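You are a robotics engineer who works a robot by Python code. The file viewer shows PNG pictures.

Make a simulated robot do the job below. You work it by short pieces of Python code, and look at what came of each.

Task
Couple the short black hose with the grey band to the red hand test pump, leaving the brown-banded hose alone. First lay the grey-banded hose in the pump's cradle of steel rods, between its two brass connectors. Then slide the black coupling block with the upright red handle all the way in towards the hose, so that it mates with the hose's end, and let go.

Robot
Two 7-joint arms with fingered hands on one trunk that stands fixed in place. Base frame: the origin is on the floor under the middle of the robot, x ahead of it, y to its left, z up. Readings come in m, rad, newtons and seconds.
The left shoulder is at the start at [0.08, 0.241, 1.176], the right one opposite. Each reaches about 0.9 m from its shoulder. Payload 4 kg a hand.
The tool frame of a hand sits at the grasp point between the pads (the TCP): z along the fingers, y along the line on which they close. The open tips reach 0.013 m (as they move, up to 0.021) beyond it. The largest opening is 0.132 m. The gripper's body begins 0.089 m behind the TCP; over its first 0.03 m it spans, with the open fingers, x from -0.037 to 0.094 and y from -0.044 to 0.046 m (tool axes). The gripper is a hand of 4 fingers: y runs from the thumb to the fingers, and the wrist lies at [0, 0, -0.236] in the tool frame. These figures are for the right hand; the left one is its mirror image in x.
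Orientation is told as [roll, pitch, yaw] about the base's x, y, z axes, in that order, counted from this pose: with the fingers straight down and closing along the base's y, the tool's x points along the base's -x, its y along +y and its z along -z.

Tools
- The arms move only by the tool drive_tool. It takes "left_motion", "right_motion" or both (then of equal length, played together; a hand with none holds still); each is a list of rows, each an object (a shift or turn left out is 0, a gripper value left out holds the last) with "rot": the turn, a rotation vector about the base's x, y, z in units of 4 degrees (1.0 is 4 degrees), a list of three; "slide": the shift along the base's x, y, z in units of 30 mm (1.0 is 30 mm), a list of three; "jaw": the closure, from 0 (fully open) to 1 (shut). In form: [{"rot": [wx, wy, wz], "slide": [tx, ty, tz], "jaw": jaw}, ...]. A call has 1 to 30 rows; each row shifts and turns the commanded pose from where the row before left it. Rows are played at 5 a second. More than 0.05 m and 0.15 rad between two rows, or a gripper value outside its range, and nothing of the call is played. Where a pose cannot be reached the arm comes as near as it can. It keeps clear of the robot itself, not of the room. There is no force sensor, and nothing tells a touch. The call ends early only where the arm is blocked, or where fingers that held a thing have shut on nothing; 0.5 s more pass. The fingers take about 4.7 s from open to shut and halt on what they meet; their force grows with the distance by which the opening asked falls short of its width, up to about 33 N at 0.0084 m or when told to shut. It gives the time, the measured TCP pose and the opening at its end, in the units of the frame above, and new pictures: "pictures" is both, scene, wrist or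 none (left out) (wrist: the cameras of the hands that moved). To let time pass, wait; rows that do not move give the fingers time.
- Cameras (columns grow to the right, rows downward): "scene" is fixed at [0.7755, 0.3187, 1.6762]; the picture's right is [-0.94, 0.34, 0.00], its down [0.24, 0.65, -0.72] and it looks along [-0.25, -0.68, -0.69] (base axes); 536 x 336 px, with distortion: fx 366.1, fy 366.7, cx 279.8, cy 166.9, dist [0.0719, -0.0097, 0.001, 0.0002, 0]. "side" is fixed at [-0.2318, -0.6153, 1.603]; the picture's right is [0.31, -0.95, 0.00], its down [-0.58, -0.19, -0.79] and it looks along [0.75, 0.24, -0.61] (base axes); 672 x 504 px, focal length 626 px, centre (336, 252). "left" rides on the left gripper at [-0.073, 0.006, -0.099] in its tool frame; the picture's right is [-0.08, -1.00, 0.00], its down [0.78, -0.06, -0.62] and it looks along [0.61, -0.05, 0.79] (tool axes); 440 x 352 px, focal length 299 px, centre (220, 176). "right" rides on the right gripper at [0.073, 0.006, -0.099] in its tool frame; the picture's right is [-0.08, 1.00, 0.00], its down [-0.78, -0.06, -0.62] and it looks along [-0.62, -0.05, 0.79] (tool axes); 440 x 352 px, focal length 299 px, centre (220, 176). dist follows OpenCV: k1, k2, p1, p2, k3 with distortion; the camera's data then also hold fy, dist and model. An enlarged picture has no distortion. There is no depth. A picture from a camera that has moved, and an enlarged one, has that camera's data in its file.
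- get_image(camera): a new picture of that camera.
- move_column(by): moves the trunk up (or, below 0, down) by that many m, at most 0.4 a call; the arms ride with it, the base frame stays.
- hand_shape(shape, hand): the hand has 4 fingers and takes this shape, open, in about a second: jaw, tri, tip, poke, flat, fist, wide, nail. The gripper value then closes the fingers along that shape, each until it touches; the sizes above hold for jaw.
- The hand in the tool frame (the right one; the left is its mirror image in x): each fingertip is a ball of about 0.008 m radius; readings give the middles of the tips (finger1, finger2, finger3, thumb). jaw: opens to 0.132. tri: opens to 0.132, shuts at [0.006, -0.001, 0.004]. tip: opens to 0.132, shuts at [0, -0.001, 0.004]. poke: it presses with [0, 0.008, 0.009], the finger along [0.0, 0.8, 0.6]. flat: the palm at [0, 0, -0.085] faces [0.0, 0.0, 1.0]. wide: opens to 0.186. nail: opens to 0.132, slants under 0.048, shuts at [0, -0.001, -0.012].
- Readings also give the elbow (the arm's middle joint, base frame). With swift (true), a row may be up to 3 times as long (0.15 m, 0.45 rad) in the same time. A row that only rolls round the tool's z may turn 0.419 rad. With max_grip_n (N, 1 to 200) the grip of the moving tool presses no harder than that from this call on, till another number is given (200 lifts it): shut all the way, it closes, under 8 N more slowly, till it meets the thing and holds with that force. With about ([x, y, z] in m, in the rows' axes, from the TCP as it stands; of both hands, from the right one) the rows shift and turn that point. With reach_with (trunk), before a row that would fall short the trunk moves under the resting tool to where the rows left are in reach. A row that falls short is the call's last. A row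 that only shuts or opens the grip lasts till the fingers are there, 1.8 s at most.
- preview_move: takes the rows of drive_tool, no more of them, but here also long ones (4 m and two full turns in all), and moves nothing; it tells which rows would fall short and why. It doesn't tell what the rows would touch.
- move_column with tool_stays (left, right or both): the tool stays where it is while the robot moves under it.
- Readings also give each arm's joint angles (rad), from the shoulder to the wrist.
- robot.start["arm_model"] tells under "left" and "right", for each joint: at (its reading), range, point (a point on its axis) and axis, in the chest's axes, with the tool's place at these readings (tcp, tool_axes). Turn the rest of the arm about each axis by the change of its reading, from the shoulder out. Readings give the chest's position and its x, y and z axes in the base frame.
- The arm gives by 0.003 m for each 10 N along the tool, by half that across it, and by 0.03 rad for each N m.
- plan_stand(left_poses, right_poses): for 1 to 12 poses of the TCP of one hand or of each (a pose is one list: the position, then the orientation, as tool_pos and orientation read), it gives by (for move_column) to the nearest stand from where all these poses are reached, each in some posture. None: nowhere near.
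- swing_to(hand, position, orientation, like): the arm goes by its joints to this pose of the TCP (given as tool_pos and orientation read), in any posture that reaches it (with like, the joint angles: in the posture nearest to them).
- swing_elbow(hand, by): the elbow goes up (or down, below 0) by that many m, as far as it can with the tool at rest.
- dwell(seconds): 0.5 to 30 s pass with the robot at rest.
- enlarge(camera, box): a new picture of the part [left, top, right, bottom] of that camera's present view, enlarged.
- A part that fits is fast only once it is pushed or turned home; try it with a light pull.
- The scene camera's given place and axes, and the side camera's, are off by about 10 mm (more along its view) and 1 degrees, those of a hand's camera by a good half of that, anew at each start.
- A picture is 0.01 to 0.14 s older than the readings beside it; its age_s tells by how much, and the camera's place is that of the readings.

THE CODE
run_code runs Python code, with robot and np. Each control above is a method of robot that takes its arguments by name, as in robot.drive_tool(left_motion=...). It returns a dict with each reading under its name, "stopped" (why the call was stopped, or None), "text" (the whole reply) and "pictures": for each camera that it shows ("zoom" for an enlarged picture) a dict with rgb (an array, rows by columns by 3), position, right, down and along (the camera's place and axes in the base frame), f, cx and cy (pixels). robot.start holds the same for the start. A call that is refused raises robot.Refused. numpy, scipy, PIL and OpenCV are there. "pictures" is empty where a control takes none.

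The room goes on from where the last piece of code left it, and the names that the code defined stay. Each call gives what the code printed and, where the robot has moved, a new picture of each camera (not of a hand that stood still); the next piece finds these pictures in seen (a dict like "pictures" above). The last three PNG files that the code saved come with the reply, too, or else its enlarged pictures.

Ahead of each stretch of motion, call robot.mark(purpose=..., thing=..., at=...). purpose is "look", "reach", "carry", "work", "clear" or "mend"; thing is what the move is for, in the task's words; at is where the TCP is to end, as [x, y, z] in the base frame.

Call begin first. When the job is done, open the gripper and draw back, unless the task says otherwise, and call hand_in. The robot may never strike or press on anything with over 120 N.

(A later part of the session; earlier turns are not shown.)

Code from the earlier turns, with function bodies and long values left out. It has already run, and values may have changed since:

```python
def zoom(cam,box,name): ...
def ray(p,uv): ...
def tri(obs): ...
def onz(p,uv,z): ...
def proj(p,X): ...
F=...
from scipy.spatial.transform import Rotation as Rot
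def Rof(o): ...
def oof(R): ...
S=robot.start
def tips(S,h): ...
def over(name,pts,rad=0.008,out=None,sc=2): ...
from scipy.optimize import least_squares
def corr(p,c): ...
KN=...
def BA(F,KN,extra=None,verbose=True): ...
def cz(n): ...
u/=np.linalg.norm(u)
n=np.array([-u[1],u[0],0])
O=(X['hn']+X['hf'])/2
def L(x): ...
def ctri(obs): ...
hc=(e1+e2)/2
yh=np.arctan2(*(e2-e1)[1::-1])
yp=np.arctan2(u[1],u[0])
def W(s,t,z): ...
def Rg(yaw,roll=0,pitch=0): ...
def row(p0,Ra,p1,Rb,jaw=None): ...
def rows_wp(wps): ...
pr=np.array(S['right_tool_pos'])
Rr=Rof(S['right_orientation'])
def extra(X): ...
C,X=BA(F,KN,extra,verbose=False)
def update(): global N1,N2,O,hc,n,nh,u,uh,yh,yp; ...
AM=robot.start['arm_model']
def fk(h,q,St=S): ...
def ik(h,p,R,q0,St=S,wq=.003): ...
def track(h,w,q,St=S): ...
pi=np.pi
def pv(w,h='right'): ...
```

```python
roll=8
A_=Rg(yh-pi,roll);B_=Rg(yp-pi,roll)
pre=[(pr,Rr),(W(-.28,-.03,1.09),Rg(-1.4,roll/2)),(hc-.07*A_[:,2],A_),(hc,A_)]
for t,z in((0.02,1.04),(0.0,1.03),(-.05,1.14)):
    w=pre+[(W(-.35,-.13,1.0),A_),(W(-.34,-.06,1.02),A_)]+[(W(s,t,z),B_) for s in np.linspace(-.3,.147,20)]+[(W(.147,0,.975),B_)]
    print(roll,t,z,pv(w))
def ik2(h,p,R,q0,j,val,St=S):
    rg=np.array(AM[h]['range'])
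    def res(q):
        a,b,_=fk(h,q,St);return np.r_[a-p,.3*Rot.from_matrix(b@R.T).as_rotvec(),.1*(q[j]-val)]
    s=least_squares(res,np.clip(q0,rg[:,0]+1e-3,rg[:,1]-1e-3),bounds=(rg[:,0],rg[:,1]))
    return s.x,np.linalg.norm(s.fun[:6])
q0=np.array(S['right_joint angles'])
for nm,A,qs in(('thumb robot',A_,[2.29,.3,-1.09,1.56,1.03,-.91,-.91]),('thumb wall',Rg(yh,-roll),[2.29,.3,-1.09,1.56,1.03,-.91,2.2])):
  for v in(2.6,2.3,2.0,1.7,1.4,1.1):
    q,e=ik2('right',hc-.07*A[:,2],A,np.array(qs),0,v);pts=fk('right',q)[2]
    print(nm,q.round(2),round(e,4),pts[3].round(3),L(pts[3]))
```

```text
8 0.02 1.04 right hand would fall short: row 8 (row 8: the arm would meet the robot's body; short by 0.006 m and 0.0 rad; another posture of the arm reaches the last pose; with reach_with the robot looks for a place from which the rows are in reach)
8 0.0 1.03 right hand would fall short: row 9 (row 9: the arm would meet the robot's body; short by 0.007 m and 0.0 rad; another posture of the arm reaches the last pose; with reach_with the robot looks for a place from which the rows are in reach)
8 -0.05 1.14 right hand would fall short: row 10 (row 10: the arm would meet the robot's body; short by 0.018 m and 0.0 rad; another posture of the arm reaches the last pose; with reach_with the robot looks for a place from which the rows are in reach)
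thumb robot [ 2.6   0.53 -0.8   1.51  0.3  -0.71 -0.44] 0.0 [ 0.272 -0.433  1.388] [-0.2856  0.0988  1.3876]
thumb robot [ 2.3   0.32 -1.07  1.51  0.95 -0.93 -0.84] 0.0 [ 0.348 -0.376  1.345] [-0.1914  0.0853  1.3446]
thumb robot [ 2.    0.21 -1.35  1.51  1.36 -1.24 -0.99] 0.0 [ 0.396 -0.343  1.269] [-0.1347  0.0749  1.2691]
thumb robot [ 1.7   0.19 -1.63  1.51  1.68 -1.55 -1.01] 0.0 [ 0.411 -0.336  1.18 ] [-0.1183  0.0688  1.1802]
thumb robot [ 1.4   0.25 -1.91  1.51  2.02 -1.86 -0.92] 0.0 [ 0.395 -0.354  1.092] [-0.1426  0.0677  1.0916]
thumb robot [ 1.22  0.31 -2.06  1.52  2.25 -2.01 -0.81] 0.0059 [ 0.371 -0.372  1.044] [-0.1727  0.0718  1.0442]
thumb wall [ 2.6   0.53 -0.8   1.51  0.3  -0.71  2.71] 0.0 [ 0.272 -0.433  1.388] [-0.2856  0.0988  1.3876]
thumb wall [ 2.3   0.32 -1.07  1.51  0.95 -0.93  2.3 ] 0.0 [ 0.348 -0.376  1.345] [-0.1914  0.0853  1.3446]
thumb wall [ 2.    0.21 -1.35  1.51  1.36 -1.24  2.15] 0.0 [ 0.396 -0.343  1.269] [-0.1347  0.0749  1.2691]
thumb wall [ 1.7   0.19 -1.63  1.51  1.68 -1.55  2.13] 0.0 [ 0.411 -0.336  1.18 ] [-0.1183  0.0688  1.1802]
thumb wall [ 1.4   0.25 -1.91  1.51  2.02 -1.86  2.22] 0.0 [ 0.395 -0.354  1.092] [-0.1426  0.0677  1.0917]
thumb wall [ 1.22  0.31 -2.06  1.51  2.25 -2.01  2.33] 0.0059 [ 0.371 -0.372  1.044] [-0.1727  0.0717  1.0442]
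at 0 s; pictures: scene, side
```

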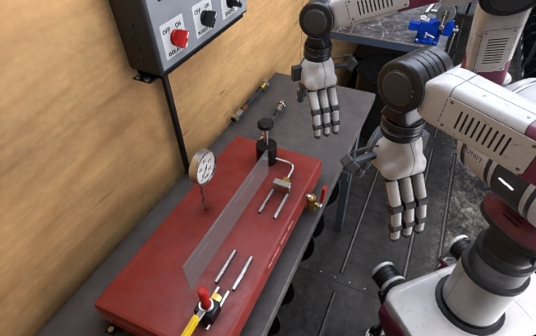

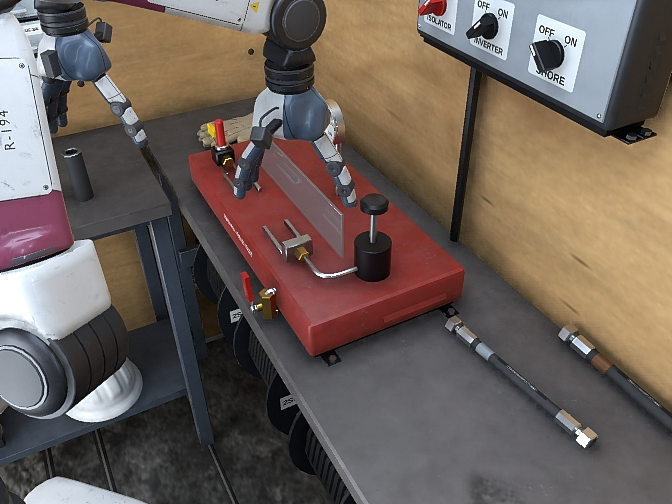

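```python
A_=Rg(yh-pi,0);B_=Rg(yp-pi,0)
p1=hc+.075*nh+[0,0,.125]
print(L(p1))
for v in(0,-.3,-.6):
    q1,e=ik2('right',p1,A_,np.array([2.6,.6,-.7,1.5,0,-.8,-.3]),4,v);pts=fk('right',q1)[2]
    print('\n',v,q1.round(2),round(e,4),pts[3].round(3))
    for a in np.linspace(0,1,8):
        p,R,pts=fk('right',q0*(1-a)+q1*a)
        tp=[p+R@np.array(t) for t in S['right_fingertips']]
        print('  ',L(p),'wrist',L(pts[5]),'knob',round(min(np.linalg.norm(t-X['knob']) for t in tp),3),np.degrees(oof(R)).round())
    w=[(p1,A_),(hc,A_),(W(-.35,-.13,1.0),A_),(W(-.28,0.0,1.04),B_),(W(-.15,0.02,1.04),B_),(W(0,0.02,1.04),B_),(W(.147,0.0,1.02),B_),(W(.147,0,.975),B_)]
    track('right',w,q1)
for k,o in {'yellow near top':[('s_block',(192,123)),('c_block2',(219,221))]}.items():
    x,e=ctri(o);print(k,L(x),e)
```

```text
[-0.3527 -0.1171  1.0204]

 0 [ 2.84  0.49 -0.82  1.63  0.   -0.88 -0.24] 0.0 [ 0.217 -0.422  1.434]
   [-0.1078  0.0388  1.1551] wrist [-0.1077  0.0384  1.3914] knob 0.108 [0. 0. 0.]
   [-0.1339  0.0079  1.1501] wrist [-0.1374  0.0091  1.3864] knob 0.126 [  1.  -1. -18.]
   [-0.1635 -0.0216  1.1403] wrist [-0.1695 -0.0191  1.3765] knob 0.068 [  1.  -1. -36.]
   [-0.1964 -0.0488  1.1255] wrist [-0.2037 -0.0453  1.3618] knob 0.036 [  2.  -1. -55.]
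   [-0.2323 -0.0727  1.1059] wrist [-0.2395 -0.0689  1.3421] knob 0.055 [  2.   0. -73.]
   [-0.2706 -0.0926  1.0816] wrist [-0.2766 -0.0891  1.3179] knob 0.111 [  2.   0. -92.]
   [-0.311  -0.1077  1.053 ] wrist [-0.3145 -0.1054  1.2893] knob 0.182 [   1.    1. -111.]
   [-0.3527 -0.1171  1.0204] wrist [-0.3527 -0.1171  1.2567] knob 0.255 [  -0.   -0. -129.]
1 [ 2.44  0.72 -0.57  1.28  0.03 -0.83 -0.23] 0.0 elbow [-0.3146  0.0604  1.3236] wrist [-0.3451 -0.1917  1.1317]
2 [ 2.78  0.53 -0.79  1.58  0.01 -0.86 -0.24] 0.0 elbow [-0.3153  0.1284  1.4189] wrist [-0.3501 -0.13    1.2363]
3 [ 2.97  0.15 -0.79  2.09  0.15 -0.74 -0.12] 0.0 elbow [-0.2552  0.2345  1.4901] wrist [-0.28    0.      1.2763]
4 [ 2.88 -0.04 -0.52  2.07  0.31 -0.77  0.08] 0.0 elbow [-0.179   0.2601  1.4834] wrist [-0.15    0.02    1.2763]
5 [ 2.7  -0.21 -0.33  1.78  0.44 -0.92  0.33] 0.0 elbow [-0.0987  0.2704  1.4464] wrist [-0.      0.02    1.2763]
6 [ 2.39 -0.29 -0.31  1.23  0.46 -1.13  0.59] 0.0 elbow [-0.0305  0.2403  1.3663] wrist [0.1469 0.     1.2563]
7 [ 2.33 -0.29 -0.3   1.25  0.48 -1.04  0.58] 0.0 elbow [-0.0218  0.2325  1.3483] wrist [0.147  0.     1.2113]

 -0.3 [ 2.97  0.6  -0.72  1.62 -0.29 -0.91 -0.02] 0.0013 [ 0.18  -0.453  1.428]
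   [-0.1078  0.0388  1.1551] wrist [-0.1077  0.0384  1.3914] knob 0.108 [0. 0. 0.]
   [-0.139   0.0094  1.1527] wrist [-0.1396  0.0096  1.3891] knob 0.126 [  0.  -0. -18.]
   [-0.1725 -0.0189  1.1449] wrist [-0.1736 -0.0182  1.3812] knob 0.07 [  0.  -0. -37.]
   [-0.2077 -0.0453  1.1312] wrist [-0.209  -0.0441  1.3676] knob 0.048 [  0.  -0. -55.]
   [-0.2439 -0.0691  1.1118] wrist [-0.2452 -0.0677  1.3481] knob 0.067 [  0.  -0. -74.]
   [-0.2806 -0.0895  1.0866] wrist [-0.2815 -0.0882  1.3229] knob 0.119 [  0.  -0. -92.]
   [-0.317  -0.106   1.0559] wrist [-0.3172 -0.1052  1.2922] knob 0.186 [   0.   -0. -111.]
   [-0.3523 -0.1178  1.0199] wrist [-0.3517 -0.1182  1.2563] knob 0.256 [  -0.   -0. -129.]
1 [ 2.53  0.83 -0.45  1.28 -0.27 -0.85 -0.04] 0.0 elbow [-0.3534  0.0647  1.3201] wrist [-0.3451 -0.1917  1.1317]
2 [ 2.91  0.64 -0.69  1.58 -0.28 -0.89 -0.02] 0.0 elbow [-0.3623  0.1339  1.414 ] wrist [-0.35   -0.13    1.2363]
3 [ 2.97  0.15 -0.79  2.09  0.15 -0.74 -0.12] 0.0 elbow [-0.2552  0.2345  1.4901] wrist [-0.28    0.      1.2763]
4 [ 2.88 -0.04 -0.52  2.07  0.31 -0.77  0.08] 0.0 elbow [-0.179   0.26    1.4834] wrist [-0.15    0.02    1.2763]
5 [ 2.7  -0.21 -0.33  1.78  0.44 -0.92  0.33] 0.0 elbow [-0.0987  0.2704  1.4464] wrist [-0.      0.02    1.2763]
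6 [ 2.39 -0.29 -0.31  1.23  0.46 -1.13  0.59] 0.0 elbow [-0.0305  0.2403  1.3663] wrist [0.1469 0.     1.2563]
7 [ 2.33 -0.29 -0.3   1.25  0.48 -1.04  0.58] 0.0 elbow [-0.0218  0.2325  1.3483] wrist [0.147  0.     1.2113]

 -0.6 [ 2.97  0.67 -0.63  1.58 -0.43 -0.97  0.1 ] 0.0166 [ 0.178 -0.469  1.414]
   [-0.1078  0.0388  1.1551] wrist [-0.1077  0.0384  1.3914] knob 0.108 [0. 0. 0.]
   [-0.1393  0.0104  1.152 ] wrist [-0.1374  0.0081  1.3883] knob 0.127 [ -0.   1. -18.]
   [-0.1726 -0.0177  1.1435] wrist [-0.1693 -0.0213  1.3797] knob 0.07 [ -1.   1. -37.]
   [-0.2073 -0.0447  1.1292] wrist [-0.2028 -0.0489  1.3655] knob 0.045 [ -1.   1. -55.]
   [-0.2427 -0.0699  1.1091] wrist [-0.2373 -0.0743  1.3454] knob 0.065 [ -2.   0. -74.]
   [-0.2784 -0.0923  1.0832] wrist [-0.2721 -0.0967  1.3194] knob 0.119 [ -2.  -0. -92.]
   [-0.3138 -0.1112  1.0515] wrist [-0.3065 -0.1156  1.2877] knob 0.187 [  -2.   -1. -111.]
   [-0.348  -0.1259  1.0144] wrist [-0.3398 -0.1303  1.2505] knob 0.258 [  -1.   -2. -129.]
1 [ 2.56  0.89 -0.4   1.28 -0.4  -0.87  0.04] 0.0 elbow [-0.3697  0.0668  1.3158] wrist [-0.3451 -0.1917  1.1317]
2 [ 2.96  0.69 -0.65  1.58 -0.4  -0.91  0.06] 0.0 elbow [-0.3823  0.1357  1.4085] wrist [-0.35   -0.13    1.2363]
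3 [ 2.97  0.15 -0.79  2.09  0.15 -0.74 -0.12] 0.0 elbow [-0.2552  0.2345  1.4901] wrist [-0.28    0.      1.2763]
4 [ 2.88 -0.04 -0.52  2.07  0.31 -0.77  0.08] 0.0 elbow [-0.179   0.26    1.4834] wrist [-0.15    0.02    1.2763]
5 [ 2.7  -0.21 -0.33  1.78  0.44 -0.92  0.33] 0.0 elbow [-0.0987  0.2704  1.4464] wrist [-0.      0.02    1.2763]
6 [ 2.39 -0.29 -0.31  1.23  0.46 -1.13  0.59] 0.0 elbow [-0.0305  0.2403  1.3663] wrist [0.1469 0.     1.2563]
7 [ 2.33 -0.29 -0.3   1.25  0.48 -1.04  0.58] 0.0 elbow [-0.0218  0.2325  1.3483] wrist [0.147  0.     1.2113]
yellow near top [0.3829 0.0025 1.0184] [np.float64(0.0013), np.float64(0.0013)]
at 0 s; pictures: none, as the robot has not moved
```

```python
for p1 in (W(-.357,-.075,1.06),W(-.36,-.06,1.05)):
    q1,e=ik2('right',p1,A_,np.array([2.8,.5,-.8,1.6,0,-.8,-.3]),0,2.92);pts=fk('right',q1)[2]
    print('\n',p1,q1.round(2),round(e,4),pts[3].round(3))
    for a in np.linspace(0,1,11):
        p,R,pts=fk('right',q0*(1-a)+q1*a)
        tp=[p+R@np.array(t) for t in S['right_fingertips']]
        k=np.argmin([np.linalg.norm(t-X['knob']) for t in tp])
        print('  ',L(p),'knob',round(np.linalg.norm(tp[k]-X['knob']),3),(L(tp[k])-L(X['knob'])).round(3))
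```

```text
[ 0.34457826 -0.60628962  1.06      ] [ 2.92  0.34 -0.93  1.77  0.1  -0.91 -0.34] 0.0 [ 0.203 -0.378  1.467]
   [-0.1078  0.0388  1.1551] knob 0.108 [-0.059  0.074  0.052]
   [-0.128   0.0207  1.1542] knob 0.124 [-0.09  0.07  0.05]
   [-0.1496  0.0035  1.1513] knob 0.11 [0.029 0.094 0.049]
   [-0.1726 -0.0124  1.1465] knob 0.076 [0.005 0.061 0.045]
   [-0.1968 -0.027   1.1396] knob 0.055 [-0.025  0.03   0.038]
   [-0.222  -0.0399  1.1308] knob 0.063 [-0.05   0.024  0.03 ]
   [-0.248  -0.0511  1.1201] knob 0.076 [-0.071  0.017  0.019]
   [-0.2747 -0.0603  1.1075] knob 0.105 [-0.104 -0.008  0.006]
   [-0.3019 -0.0674  1.0933] knob 0.145 [-0.141 -0.03  -0.008]
   [-0.3294 -0.0724  1.0774] knob 0.189 [-0.182 -0.046 -0.025]
   [-0.357 -0.075  1.06 ] knob 0.236 [-0.224 -0.057 -0.044]

 [ 0.33184484 -0.59781258  1.05      ] [ 2.92  0.31 -0.95  1.83  0.13 -0.86 -0.39] 0.0 [ 0.203 -0.371  1.469]
   [-0.1078  0.0388  1.1551] knob 0.108 [-0.059  0.074  0.052]
   [-0.129   0.0213  1.1528] knob 0.125 [-0.091  0.07   0.049]
   [-0.1516  0.005   1.1486] knob 0.109 [0.027 0.095 0.046]
   [-0.1753 -0.0098  1.1425] knob 0.075 [0.002 0.063 0.041]
   [-0.2    -0.0231  1.1344] knob 0.055 [-0.028  0.033  0.033]
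   [-0.2256 -0.0345  1.1245] knob 0.066 [-0.054  0.029  0.024]
   [-0.2519 -0.044   1.1127] knob 0.08 [-0.075  0.024  0.012]
   [-0.2787 -0.0514  1.0993] knob 0.108 [-0.108  0.001 -0.002]
   [-0.3057 -0.0566  1.0842] knob 0.148 [-0.145 -0.019 -0.017]
   [-0.3329 -0.0595  1.0678] knob 0.191 [-0.185 -0.034 -0.035]
   [-0.36 -0.06  1.05] knob 0.237 [-0.227 -0.042 -0.053]
at 0 s; pictures: none, as the robot has not moved
```

```python
p1=W(-.357,-.075,1.06)
q1,e=ik2('right',p1,A_,np.array([2.8,.5,-.8,1.6,0,-.8,-.3]),0,2.92)
robot.mark(purpose='reach',thing='the short black hose with the grey band',at=(hc+[0,0,.004]).tolist())
r=robot.swing_to(hand='right',position=p1.tolist(),orientation=oof(A_).tolist(),like=q1.tolist())
print(r['text']);St=r
```

```text
clock: 2.5
left_tool_pos: [0.4605, -0.0276, 1.1896]
left_orientation: [0.0, -0.001, 0.0]
left_opening: 0.1315
left_shape: jaw
left_fingertips: [[-0.0236, 0.0741, 0.005], [0.0002, 0.074, 0.0049], [0.0235, 0.0736, 0.0051], [0.0001, -0.0759, 0.0044]]
left_joint angles: [2.386, 0.166, 1.424, 1.484, 2.255, 1.618, -0.288]
left_elbow: [0.3457, 0.2699, 1.3915]
right_tool_pos: [0.3444, -0.6058, 1.06]
right_orientation: [-0.002, -0.001, -2.254]
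right_opening: 0.1318
right_shape: jaw
right_fingertips: [[0.0235, 0.0738, 0.0046], [0.0001, 0.074, 0.0047], [-0.0233, 0.0732, 0.0052], [0.0002, -0.0751, 0.0043]]
right_joint angles: [2.896, 0.323, -0.942, 1.763, 0.143, -0.918, -0.38]
right_elbow: [0.2088, -0.3719, 1.4697]
trunk travel left (down, up): [-0.189, 0.162]
chest position: [0.0604, -0.0003, 1.1769]
chest axes: [[0.993, -0.0001, -0.1183], [0.0001, 1.0, -0.0002], [0.1183, 0.0002, 0.993]]
at 3 s; pictures: scene, right, side
```

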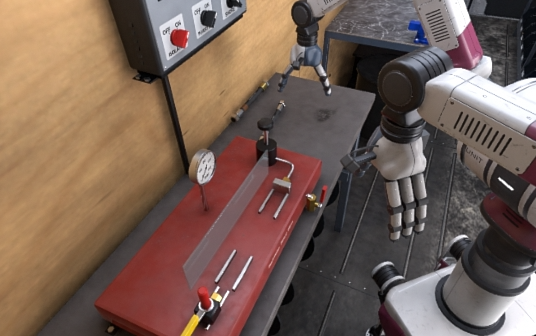

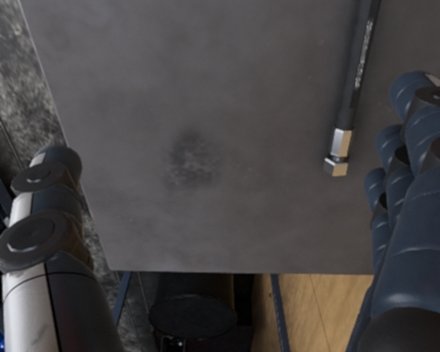

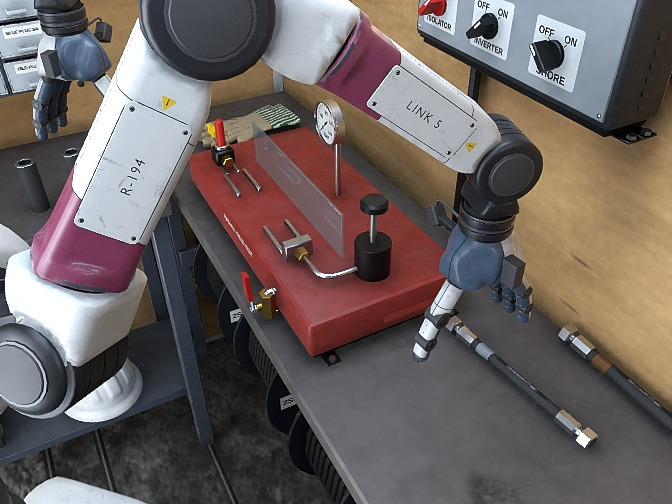

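```python
S1=St
zoom('right',[300,125,375,185],'r1_nut')
zoom('side',[400,270,550,380],'s1_rh')
zoom('scene',[268,55,348,110],'c1_rh')
over(cz('r1_nut'),[X['n2_%d'%i] for i in range(5)],rad=.0005,out='o1.png')
over(cz('s1_rh'),tips(S1,'right'),out='o2.png')
over(cz('c1_rh'),tips(S1,'right'),out='o3.png')
pr=np.array(St['right_tool_pos']);Rr=Rof(St['right_orientation'])
pre=[(pr,Rr),(hc+[0,0,.05],A_),(hc,A_),(hc+[0,0,.04],A_)]
for t,z in((0.02,1.04),(0.0,1.03)):
    w=pre+[(W(-.35,-.13,1.0),A_),(W(-.34,-.04,1.02),A_)]+[(W(s,t,z),B_) for s in np.linspace(-.3,.147,18)]+[(W(.147,0,.975),B_)]
    print(t,z,pv(w))
```

```text
r1_nut (352, 440, 3) {'position': array([ 0.3958, -0.553 ,  1.1594]), 'right': array([ 0.725 , -0.6887, -0.0026]), 'down': array([-0.5415, -0.5723,  0.6157]), 'along': array([-0.4255, -0.4451, -0.7879]), 'f': 1754.8, 'cx': -469.3, 'cy': 299.2, 'age_s': 0.023}
s1_rh (504, 672, 3) {'position': array([-0.2318, -0.6153,  1.603 ]), 'right': array([ 0.3066, -0.9518,  0.    ]), 'down': array([-0.5813, -0.1872, -0.7918]), 'along': array([ 0.7537,  0.2428, -0.6107]), 'f': 2806.2, 'cx': -286.7, 'cy': -75.0, 'age_s': 0.032}
c1_rh (332, 536, 3) {'position': array([0.7755, 0.3187, 1.6762]), 'right': array([-0.9391,  0.3437,  0.    ]), 'down': array([ 0.2382,  0.6507, -0.7211]), 'along': array([-0.2478, -0.6771, -0.6929]), 'f': 2230.1, 'cx': 96.8, 'cy': 676.8, 'age_s': 0.017}
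0.02 1.04 every row is in reach
0.0 1.03 every row is in reach
at 3 s; pictures: scene, side, o1.png, o2.png, o3.png
```

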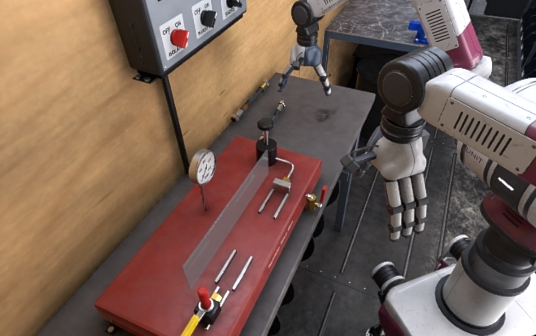

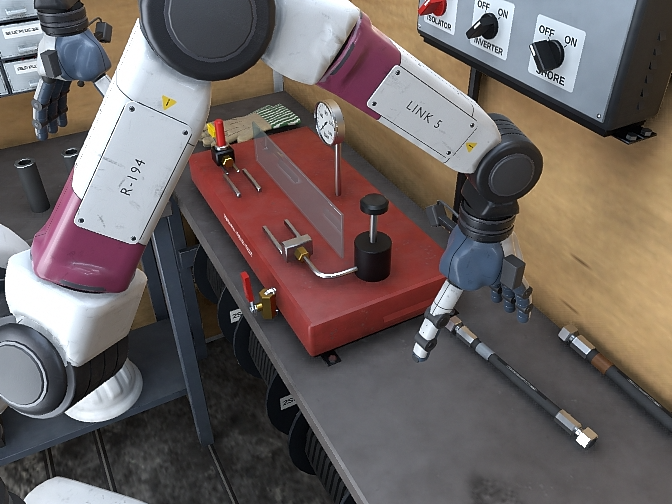

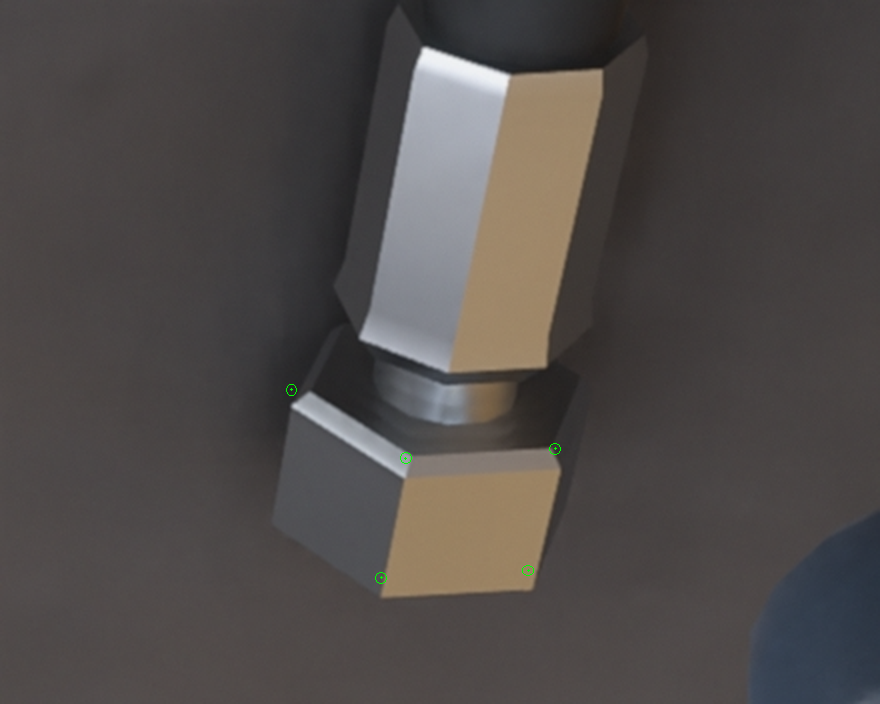

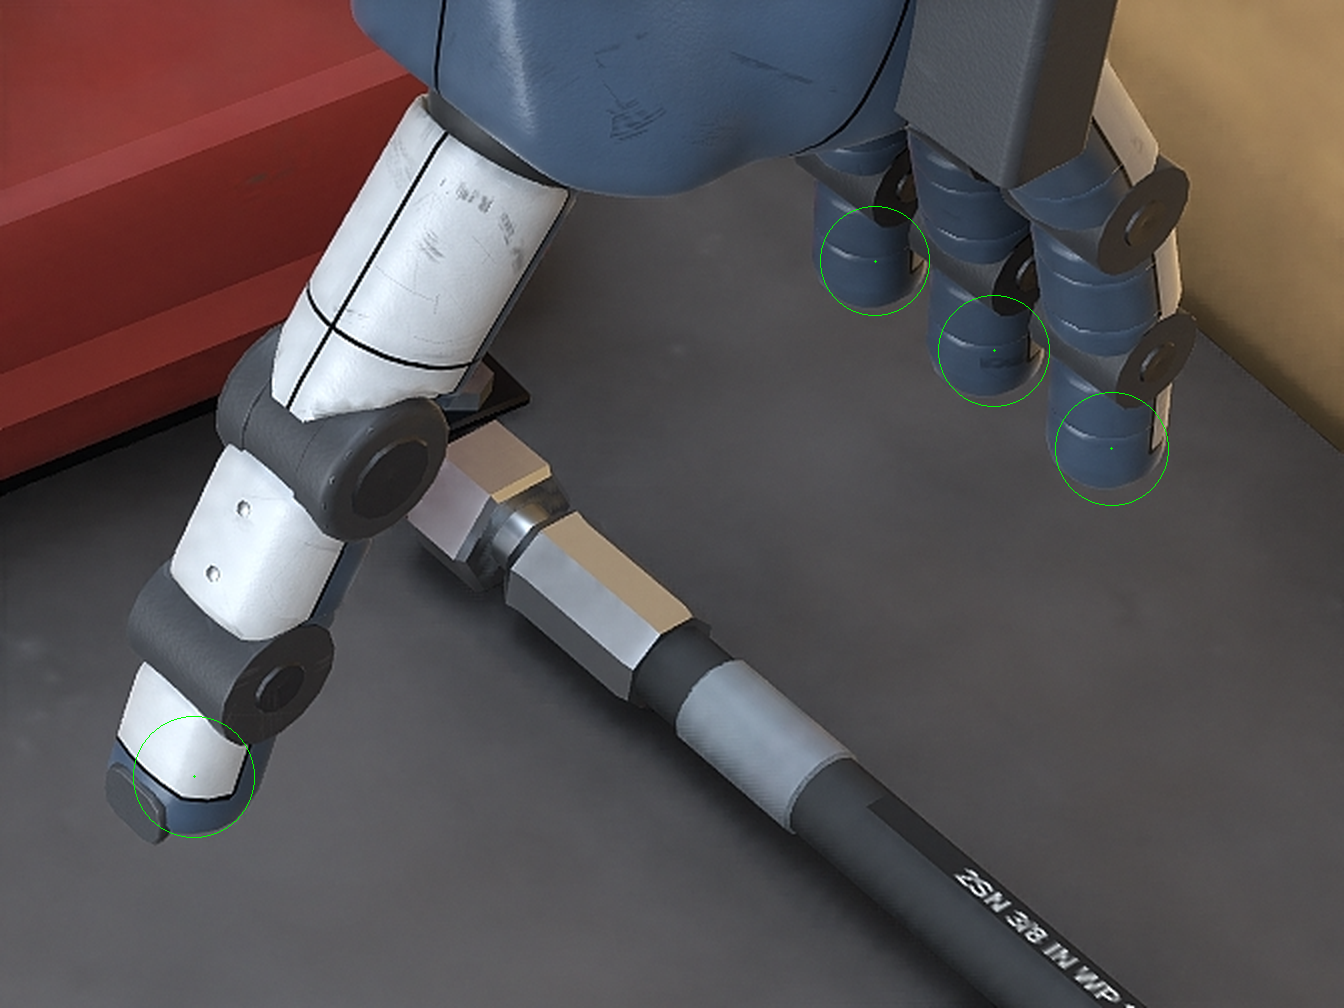

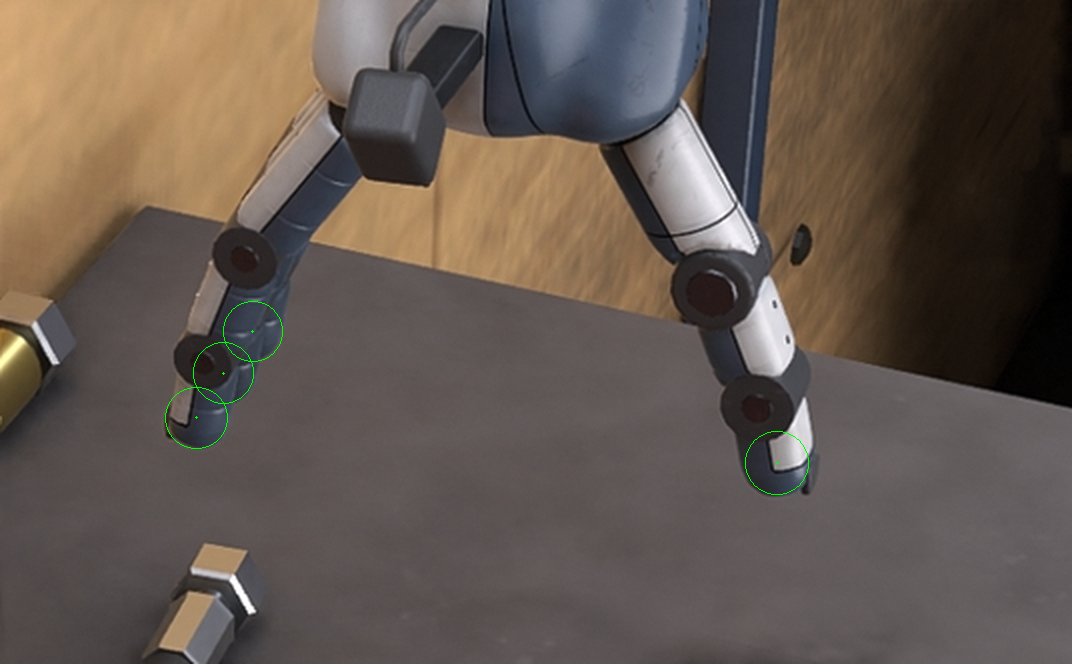

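```python
for i,uv in enumerate([(534,590),(381,598),(404,478),(560,470),(292,406)]): F['n2_%d'%i].append(('r1_nut',(uv[0]/2,uv[1]/2)))
t1=tips(S1,'right')
KN+=[('s1_rh',(868/2,252/2),t1[0]),('s1_rh',(985/2,340/2),t1[1]),('s1_rh',(1104/2,432/2),t1[2]),('s1_rh',(192/2,772/2),t1[3]),('c1_rh',(197/2,418/2),t1[0]),('c1_rh',(775/2,463/2),t1[3])]
C,X=BA(F,KN,extra,verbose=False);print(C.round(4));update()
from scipy.interpolate import CubicSpline,PchipInterpolator
def path(St,h,pts,Rend,N,jaw=None,ease=True,rot_end=1.0,start=None):
    p0,Ra=start if start else (np.array(St[h+'_tool_pos']),Rof(St[h+'_orientation']))
    Pp=np.array([p0]+list(pts));d=np.r_[0,np.cumsum(np.linalg.norm(np.diff(Pp,axis=0),axis=1)+1e-9)];d/=d[-1]
    f=PchipInterpolator(d,Pp);tt=np.linspace(0,1,N+1)
    a=(.4*tt+.6*(3*tt**2-2*tt**3)) if ease else tt
    rv=Rot.from_matrix(Rend@Ra.T).as_rotvec()
    w=[(f(x),Rot.from_rotvec(rv*min(1,x/rot_end)).as_matrix()@Ra) for x in a]
    rows=rows_wp(w)
    if jaw is not None:
        for r_ in rows:r_['jaw']=jaw
    return rows,w
A_=Rg(yh-pi,0);B_=Rg(yp-pi,0)
rows,w=path(St,'right',[hc+.025*nh+[0,0,.09],hc+[0,0,.04]],A_,13,jaw=.66)
print(pv(w))
St=robot.drive_tool(right_motion=rows);print(St['text'])
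```

```text
[[-0.     -0.002  -0.0067 -0.      0.0064  0.0134]
 [-0.0056 -0.0024  0.0046  0.0103  0.0094  0.0158]
 [-0.0033  0.0047 -0.0084 -0.0043 -0.003  -0.0022]
 [ 0.005   0.0006 -0.0116  0.      0.0053  0.0012]]
O [ 0.54339872 -0.30124257  0.        ] 44.996213965829966 hose [ 0.51730706 -0.58033178  0.89464131] [ 0.35192764 -0.78330308  0.89467823] [ 0.43461735 -0.68181743  0.89465977] 50.82712261864158 0.26181616338078423 rod z 0.9703360043008663
every row is in reach
clock: 5.5
left_tool_pos: [0.4605, -0.0279, 1.1895]
left_orientation: [0.0, -0.001, 0.0]
left_opening: 0.1315
left_shape: jaw
left_fingertips: [[-0.0236, 0.0741, 0.005], [0.0002, 0.074, 0.0049], [0.0235, 0.0736, 0.0051], [0.0001, -0.0759, 0.0044]]
left_joint angles: [2.382, 0.166, 1.422, 1.485, 2.253, 1.616, -0.288]
left_elbow: [0.3461, 0.269, 1.3925]
right_tool_pos: [0.4342, -0.6827, 0.9354]
right_orientation: [0.001, 0.006, -2.253]
right_opening: 0.0448
right_shape: jaw
right_fingertips: [[0.0224, 0.0304, 0.0046], [0.0003, 0.0291, 0.0053], [-0.023, 0.0303, 0.005], [-0.0004, -0.032, 0.0037]]
right_joint angles: [2.419, 0.595, -0.742, 1.279, 0.295, -0.916, -0.394]
right_elbow: [0.2974, -0.451, 1.3404]
right joints allow a turn about the tool's z of: [3.84, -3.316]
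trunk travel left (down, up): [-0.189, 0.162]
chest position: [0.06, -0.0007, 1.1776]
chest axes: [[0.9931, 0.0, -0.1169], [0.0, 1.0, 0.0002], [0.1169, -0.0002, 0.9931]]
at 5 s; pictures: scene, right, side
```

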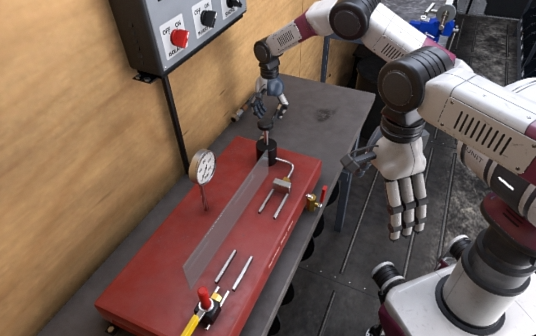

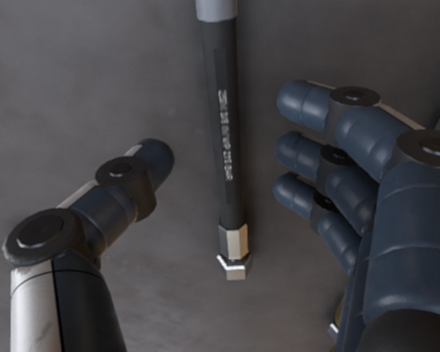

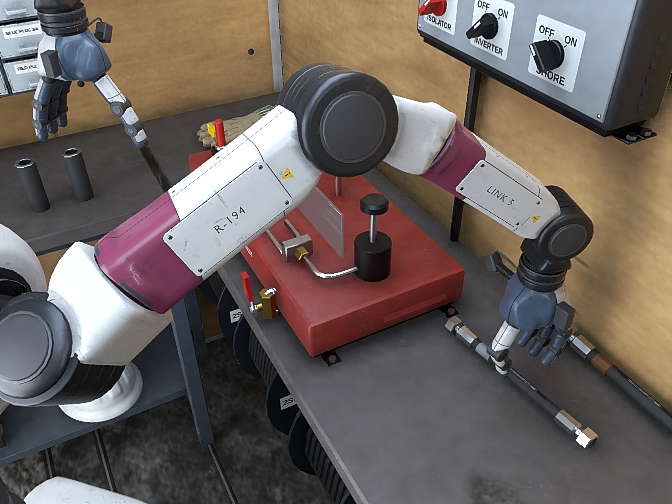

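```python
S2=St
zoom('right',[197,222,272,282],'r2_nut')
zoom('side',[470,300,590,390],'s2_rh')
zoom('scene',[232,70,312,125],'c2_rh')
over(cz('r2_nut'),[X['n2_%d'%i] for i in range(5)],rad=.0005,out='o1.png')
over(cz('s2_rh'),tips(S2,'right'),out='o2.png')
over(cz('c2_rh'),tips(S2,'right'),out='o3.png')
```

```text
r2_nut (352, 440, 3) {'position': array([ 0.4854, -0.6316,  1.0331]), 'right': array([ 0.7249, -0.6888, -0.0012]), 'down': array([-0.5441, -0.5736,  0.6123]), 'along': array([-0.4224, -0.4432, -0.7906]), 'f': 1754.8, 'cx': 134.9, 'cy': -269.9, 'age_s': 0.02}
s2_rh (504, 672, 3) {'position': array([-0.2318, -0.6153,  1.603 ]), 'right': array([ 0.3066, -0.9518,  0.    ]), 'down': array([-0.5813, -0.1872, -0.7918]), 'along': array([ 0.7537,  0.2428, -0.6107]), 'f': 3507.8, 'cx': -750.4, 'cy': -268.8, 'age_s': 0.028}
c2_rh (332, 536, 3) {'position': array([0.7755, 0.3187, 1.6762]), 'right': array([-0.9391,  0.3437,  0.    ]), 'down': array([ 0.2382,  0.6507, -0.7211]), 'along': array([-0.2478, -0.6771, -0.6929]), 'f': 2226.8, 'cx': 315.0, 'cy': 586.0, 'age_s': 0.047}
at 5 s; pictures: o1.png, o2.png, o3.png
```

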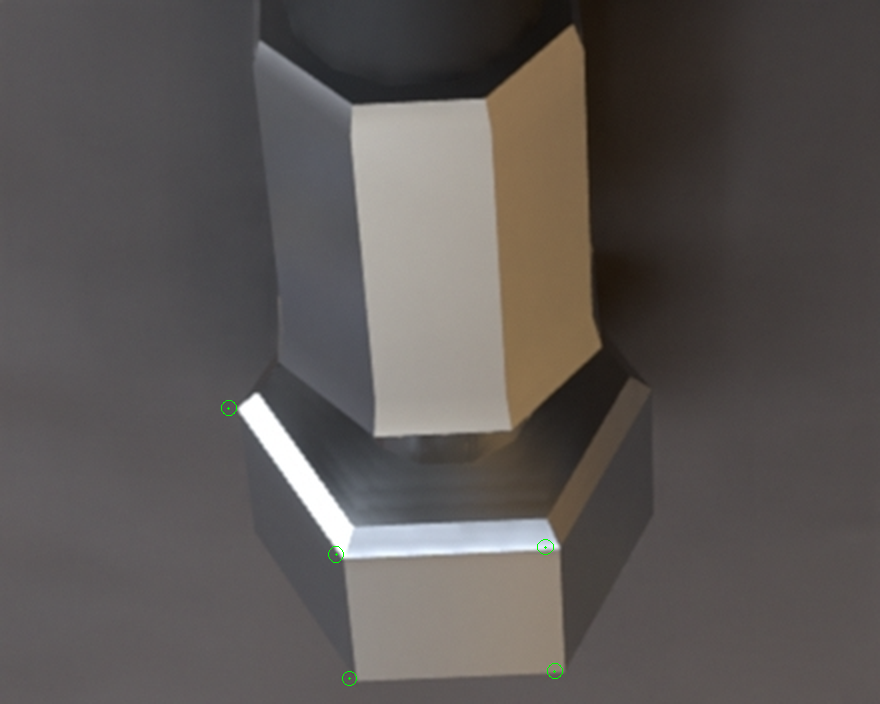

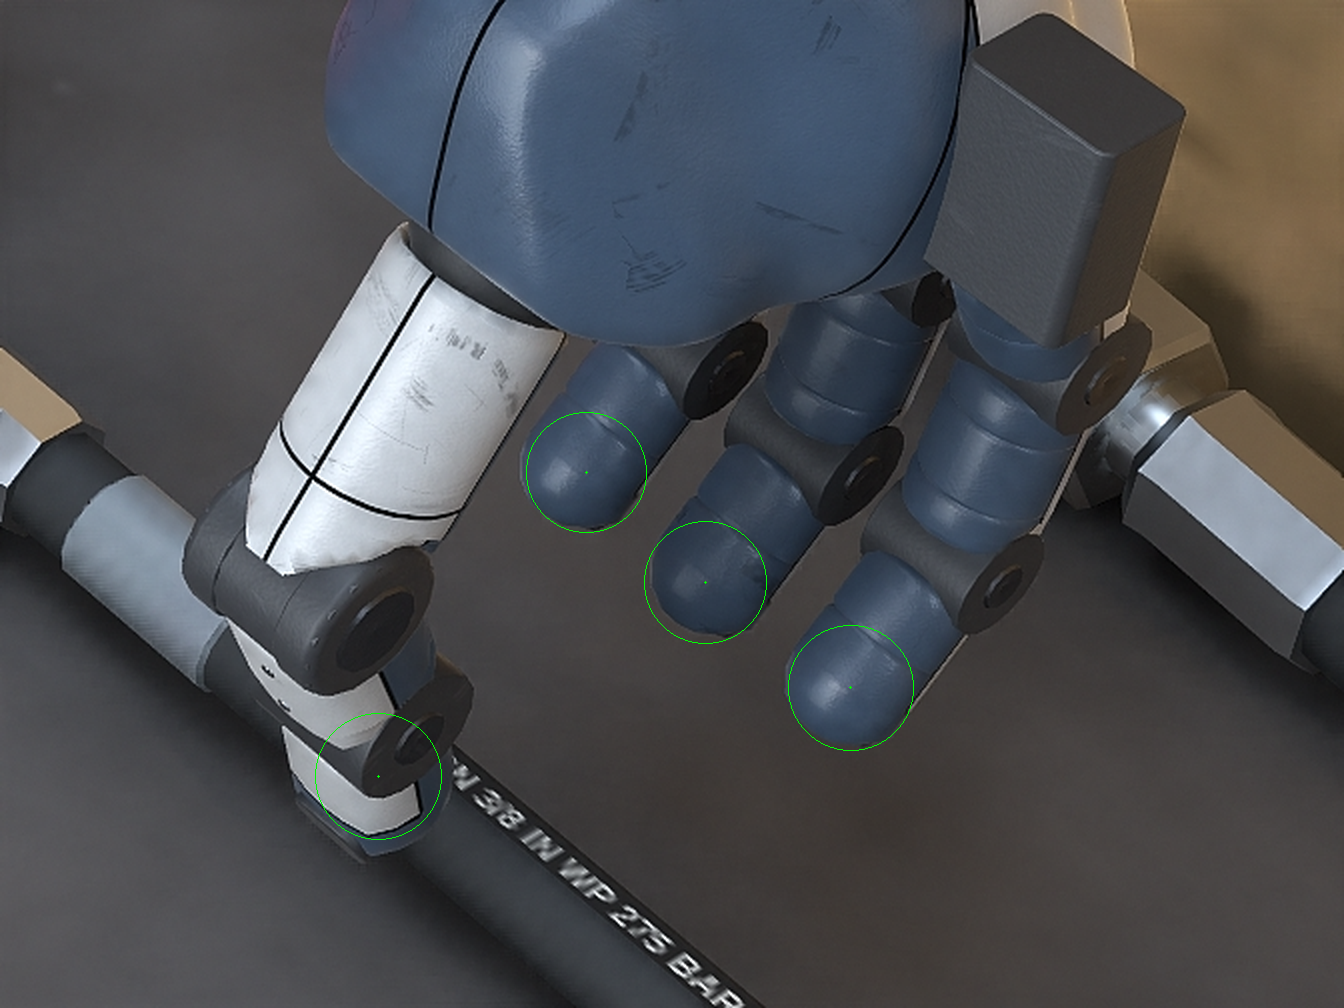

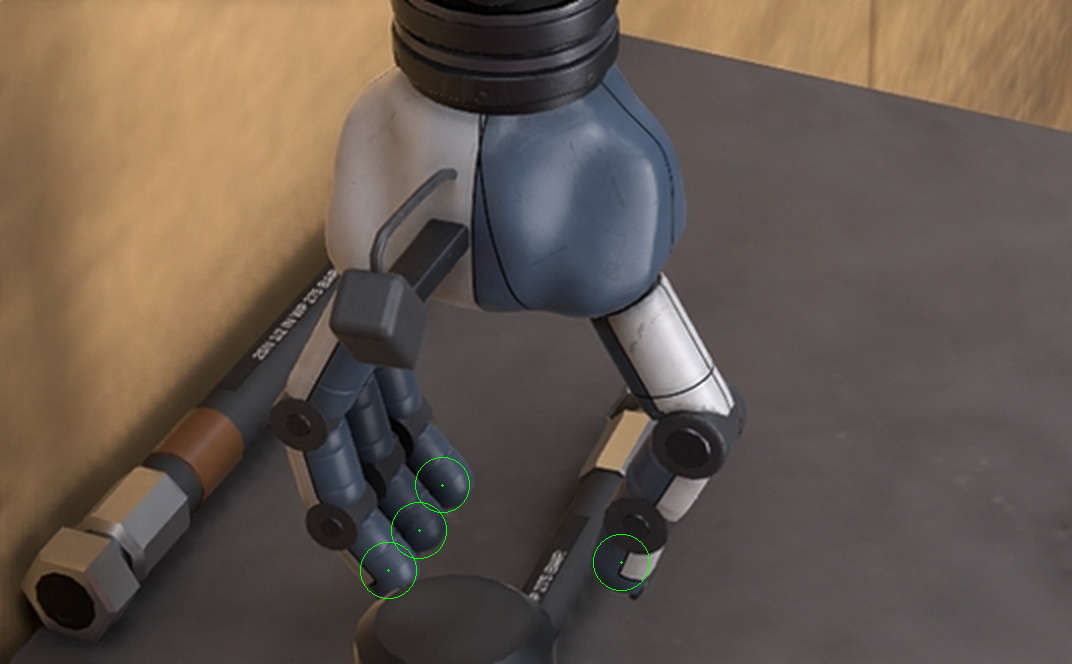

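```python
for i,uv in enumerate([(566,673),(356,681),(343,558),(560,549),(238,410)]): F['n2_%d'%i].append(('r2_nut',(uv[0]/2,uv[1]/2)))
t2=tips(S2,'right')
KN+=[('s2_rh',(581/2,469/2),t2[0]),('s2_rh',(711/2,574/2),t2[1]),('s2_rh',(848/2,686/2),t2[2]),('c2_rh',(390/2,568/2),t2[0]),('c2_rh',(419/2,527/2),t2[1]),('c2_rh',(449/2,481/2),t2[2])]
C,X=BA(F,KN,extra,verbose=False);print(C.round(4));update()
def intool(St,h,im,uv,x):
    o,d=ray(cz(im),uv);R=Rof(St[h+'_orientation']);o=R.T@(o-St[h+'_tool_pos']);d=R.T@d
    return (o+d*(x-o[0])/d[0]).round(4)
print('PIP',intool(S2,'right','c2_rh',(297/2,424/2),.032),'DIP',intool(S2,'right','c2_rh',(329/2,527/2),.032))
cmd=w[-1]
A_=Rg(yh-pi,3);g=hc+[0,0,.003]
rows,w=path(St,'right',[g],A_,5,start=cmd);cmd=w[-1]
robot.mark(purpose='reach',thing='the short black hose with the grey band',at=g.tolist())
St=robot.drive_tool(right_motion=rows+[{'jaw':1.0}],max_grip_n=20);print(St['text'])
S3=St
zoom('side',[470,320,590,410],'s3_rh')
```

```text
[[ 0.0004 -0.0023 -0.0073 -0.0006  0.0061  0.0139]
 [-0.0058 -0.0027  0.0041  0.0099  0.0096  0.0152]
 [-0.0038  0.0042 -0.0083 -0.0052 -0.002  -0.0014]
 [ 0.0049  0.0005 -0.0115  0.      0.0053  0.0012]]
O [ 0.54338846 -0.30132408  0.        ] 45.004829576929055 hose [ 0.51733278 -0.58050329  0.89405448] [ 0.35183789 -0.78374194  0.89412746] [ 0.43458534 -0.68212261  0.89409097] 50.84447223787409 0.2620963844729492 rod z 0.9700494104375722
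PIP [ 0.032   0.0518 -0.0461] DIP [ 0.032   0.044  -0.0134]
clock: 8.9
left_tool_pos: [0.4604, -0.0277, 1.1896]
left_orientation: [0.0, -0.001, 0.0]
left_opening: 0.1315
left_shape: jaw
left_fingertips: [[-0.0236, 0.0741, 0.005], [0.0002, 0.074, 0.0049], [0.0235, 0.0736, 0.0051], [0.0001, -0.0759, 0.0044]]
left_joint angles: [2.384, 0.166, 1.422, 1.485, 2.253, 1.616, -0.288]
left_elbow: [0.3461, 0.269, 1.3925]
right_tool_pos: [0.4329, -0.6825, 0.8977]
right_orientation: [0.049, 0.003, -2.254]
right_opening: 0.012
right_shape: jaw
right_fingertips: [[0.0227, 0.0134, 0.0046], [-0.0009, 0.0133, 0.0055], [-0.0227, 0.0127, 0.005], [-0.0003, -0.0146, 0.003]]
right_joint angles: [2.384, 0.628, -0.696, 1.333, 0.311, -0.771, -0.419]
right_elbow: [0.2987, -0.4611, 1.3268]
right joints allow a turn about the tool's z of: [3.84, -3.316]
trunk travel left (down, up): [-0.189, 0.162]
chest position: [0.06, -0.0005, 1.1776]
chest axes: [[0.9932, 0.0, -0.1168], [0.0, 1.0, 0.0], [0.1168, 0.0, 0.9932]]
s3_rh (504, 672, 3) {'position': array([-0.2318, -0.6153,  1.603 ]), 'right': array([ 0.3066, -0.9518,  0.    ]), 'down': array([-0.5813, -0.1872, -0.7918]), 'along': array([ 0.7537,  0.2428, -0.6107]), 'f': 3507.8, 'cx': -750.4, 'cy': -380.8, 'age_s': 0.027}
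at 9 s; pictures: scene, right, side, s3_rh.png
```

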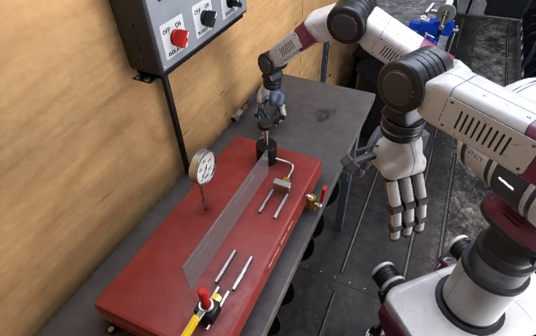

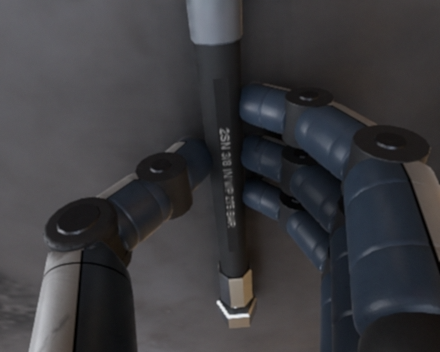

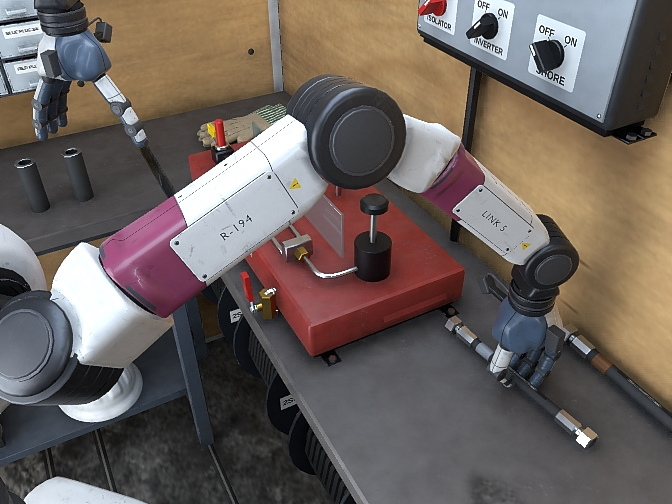

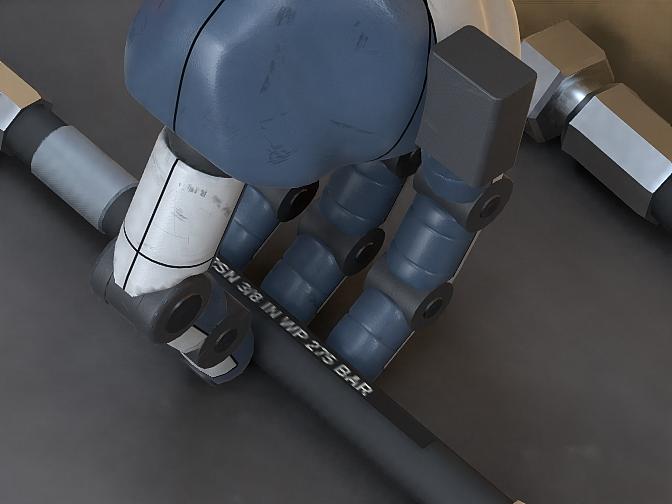

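```python
zoom('right',[197,275,277,339],'r3_nut')
B_=Rg(yp-pi,6)
print('pump corner',L(onz(cz('s_foot'),(95,165),.957)),'hose',L(hc))
rows,w=path(St,'right',[g+[0,0,.035],W(-.352,-.14,1.0),W(-.345,-.05,1.035),W(-.29,.02,1.04)],B_,14,start=cmd)
print(pv(w),max(np.linalg.norm(r_['slide']) for r_ in rows)*.03)
robot.mark(purpose='carry',thing='the short black hose with the grey band',at=W(.146,0,.977).tolist())
St=robot.drive_tool(right_motion=rows);print(St['text']);cmd=w[-1];S4=St
zoom('right',[197,275,277,339],'r4_nut')
```

```text
r3_nut (352, 440, 3) {'position': array([ 0.4811, -0.6266,  0.9949]), 'right': array([ 0.7247, -0.6873,  0.0485]), 'down': array([-0.5661, -0.5536,  0.6107]), 'along': array([-0.3929, -0.4702, -0.7904]), 'f': 1645.1, 'cx': 126.5, 'cy': -544.5, 'age_s': 0.019}
pump corner [-0.167   0.0521  0.957 ] hose [-0.3462 -0.1923  0.8941]
every row is in reach 0.031111784925674287
clock: 12.2
left_tool_pos: [0.4606, -0.0279, 1.1894]
left_orientation: [0.0, -0.001, 0.0]
left_opening: 0.1315
left_shape: jaw
left_fingertips: [[-0.0236, 0.0741, 0.005], [0.0002, 0.074, 0.0049], [0.0235, 0.0736, 0.0051], [0.0001, -0.0759, 0.0044]]
left_joint angles: [2.386, 0.166, 1.422, 1.484, 2.255, 1.618, -0.288]
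left_elbow: [0.348, 0.2684, 1.3901]
right_tool_pos: [0.3232, -0.4932, 1.0398]
right_orientation: [0.107, 0.001, -2.357]
right_opening: 0.0102
right_shape: jaw
right_fingertips: [[0.023, 0.0129, 0.0049], [-0.0009, 0.0133, 0.0055], [-0.0229, 0.0138, 0.0048], [-0.0003, -0.0146, 0.003]]
right_joint angles: [2.768, -0.113, -1.037, 2.253, 0.766, -0.75, -0.737]
right_elbow: [0.2586, -0.2254, 1.4702]
right joints allow a turn about the tool's z of: [4.189, -2.618]
trunk travel left (down, up): [-0.189, 0.162]
chest position: [0.0605, -0.0007, 1.177]
chest axes: [[0.993, 0.0001, -0.1183], [0.0, 1.0, 0.0002], [0.1183, -0.0002, 0.993]]
r4_nut (352, 440, 3) {'position': array([ 0.3718, -0.4368,  1.1395]), 'right': array([ 0.6461, -0.7556,  0.1082]), 'down': array([-0.6457, -0.4654,  0.6053]), 'along': array([-0.407 , -0.4609, -0.7886]), 'f': 1645.1, 'cx': 126.5, 'cy': -544.5, 'age_s': 0.05}
at 12 s; pictures: scene, right, side, r3_nut.png, r4_nut.png
```

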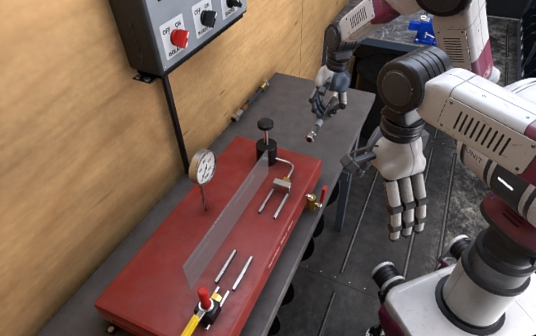

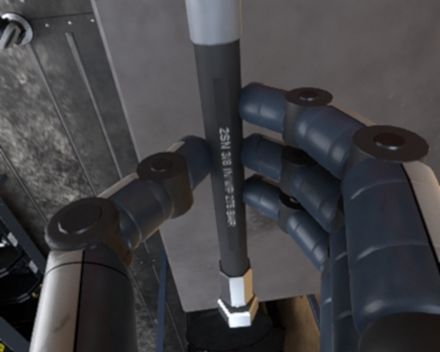

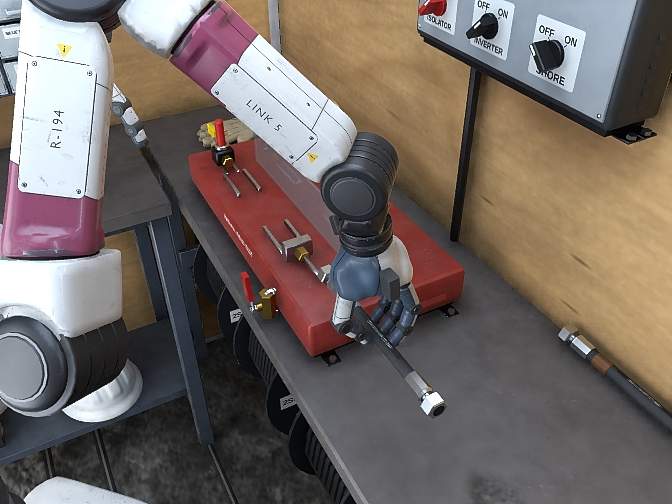

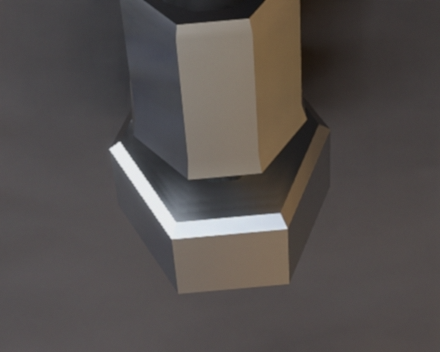

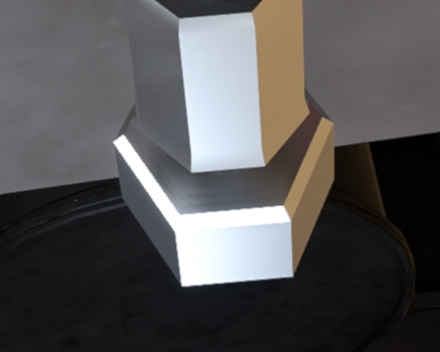

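```python
zoom('side',[395,370,470,430],'s4_nut');zoom('scene',[293,118,333,148],'c4_nut')
R3=Rof(S3['right_orientation']);p3=np.array(S3['right_tool_pos'])
hl=-(onz(cz('s_nut2'),(451,376),hc[2])-hc)@uh;print('half length',hl)
Ef=R3.T@(hc+hl*uh-p3);Eb=R3.T@(hc-hl*uh-p3);print(Ef,Eb)
NT=[R3.T@(X['n2_%d'%i]-p3) for i in range(5)];NF=[R3.T@(X['n1_%d'%i]-p3) for i in range(6)]
def tw(St,x,h='right'): return np.array(St[h+'_tool_pos'])+Rof(St[h+'_orientation'])@x
over(cz('s4_nut'),[tw(S4,x) for x in NT+[Eb]],rad=.0005,out='o1.png',sc=1)
over(cz('c4_nut'),[tw(S4,x) for x in NF+[Ef]],rad=.0005,out='o2.png')
over(cz('r4_nut'),[tw(S4,x) for x in NT],rad=.0005,out='o3.png',sc=1)
```

```text
s4_nut (504, 672, 3) {'position': array([-0.2318, -0.6153,  1.603 ]), 'right': array([ 0.3066, -0.9518,  0.    ]), 'down': array([-0.5813, -0.1872, -0.7918]), 'along': array([ 0.7537,  0.2428, -0.6107]), 'f': 5261.7, 'cx': -474.6, 'cy': -991.2, 'age_s': 0.025}
c4_nut (332, 536, 3) {'position': array([0.7755, 0.3187, 1.6762]), 'right': array([-0.9391,  0.3437,  0.    ]), 'down': array([ 0.2382,  0.6507, -0.7211]), 'along': array([-0.2478, -0.6771, -0.6929]), 'f': 4068.4, 'cx': -100.2, 'cy': 541.6, 'age_s': 0.043}
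half length 0.13988288271647986
[0.14122802 0.00089646 0.00408154] [-0.13853648  0.0008847   0.00324066]
at 12 s; pictures: o1.png, o2.png, o3.png
```

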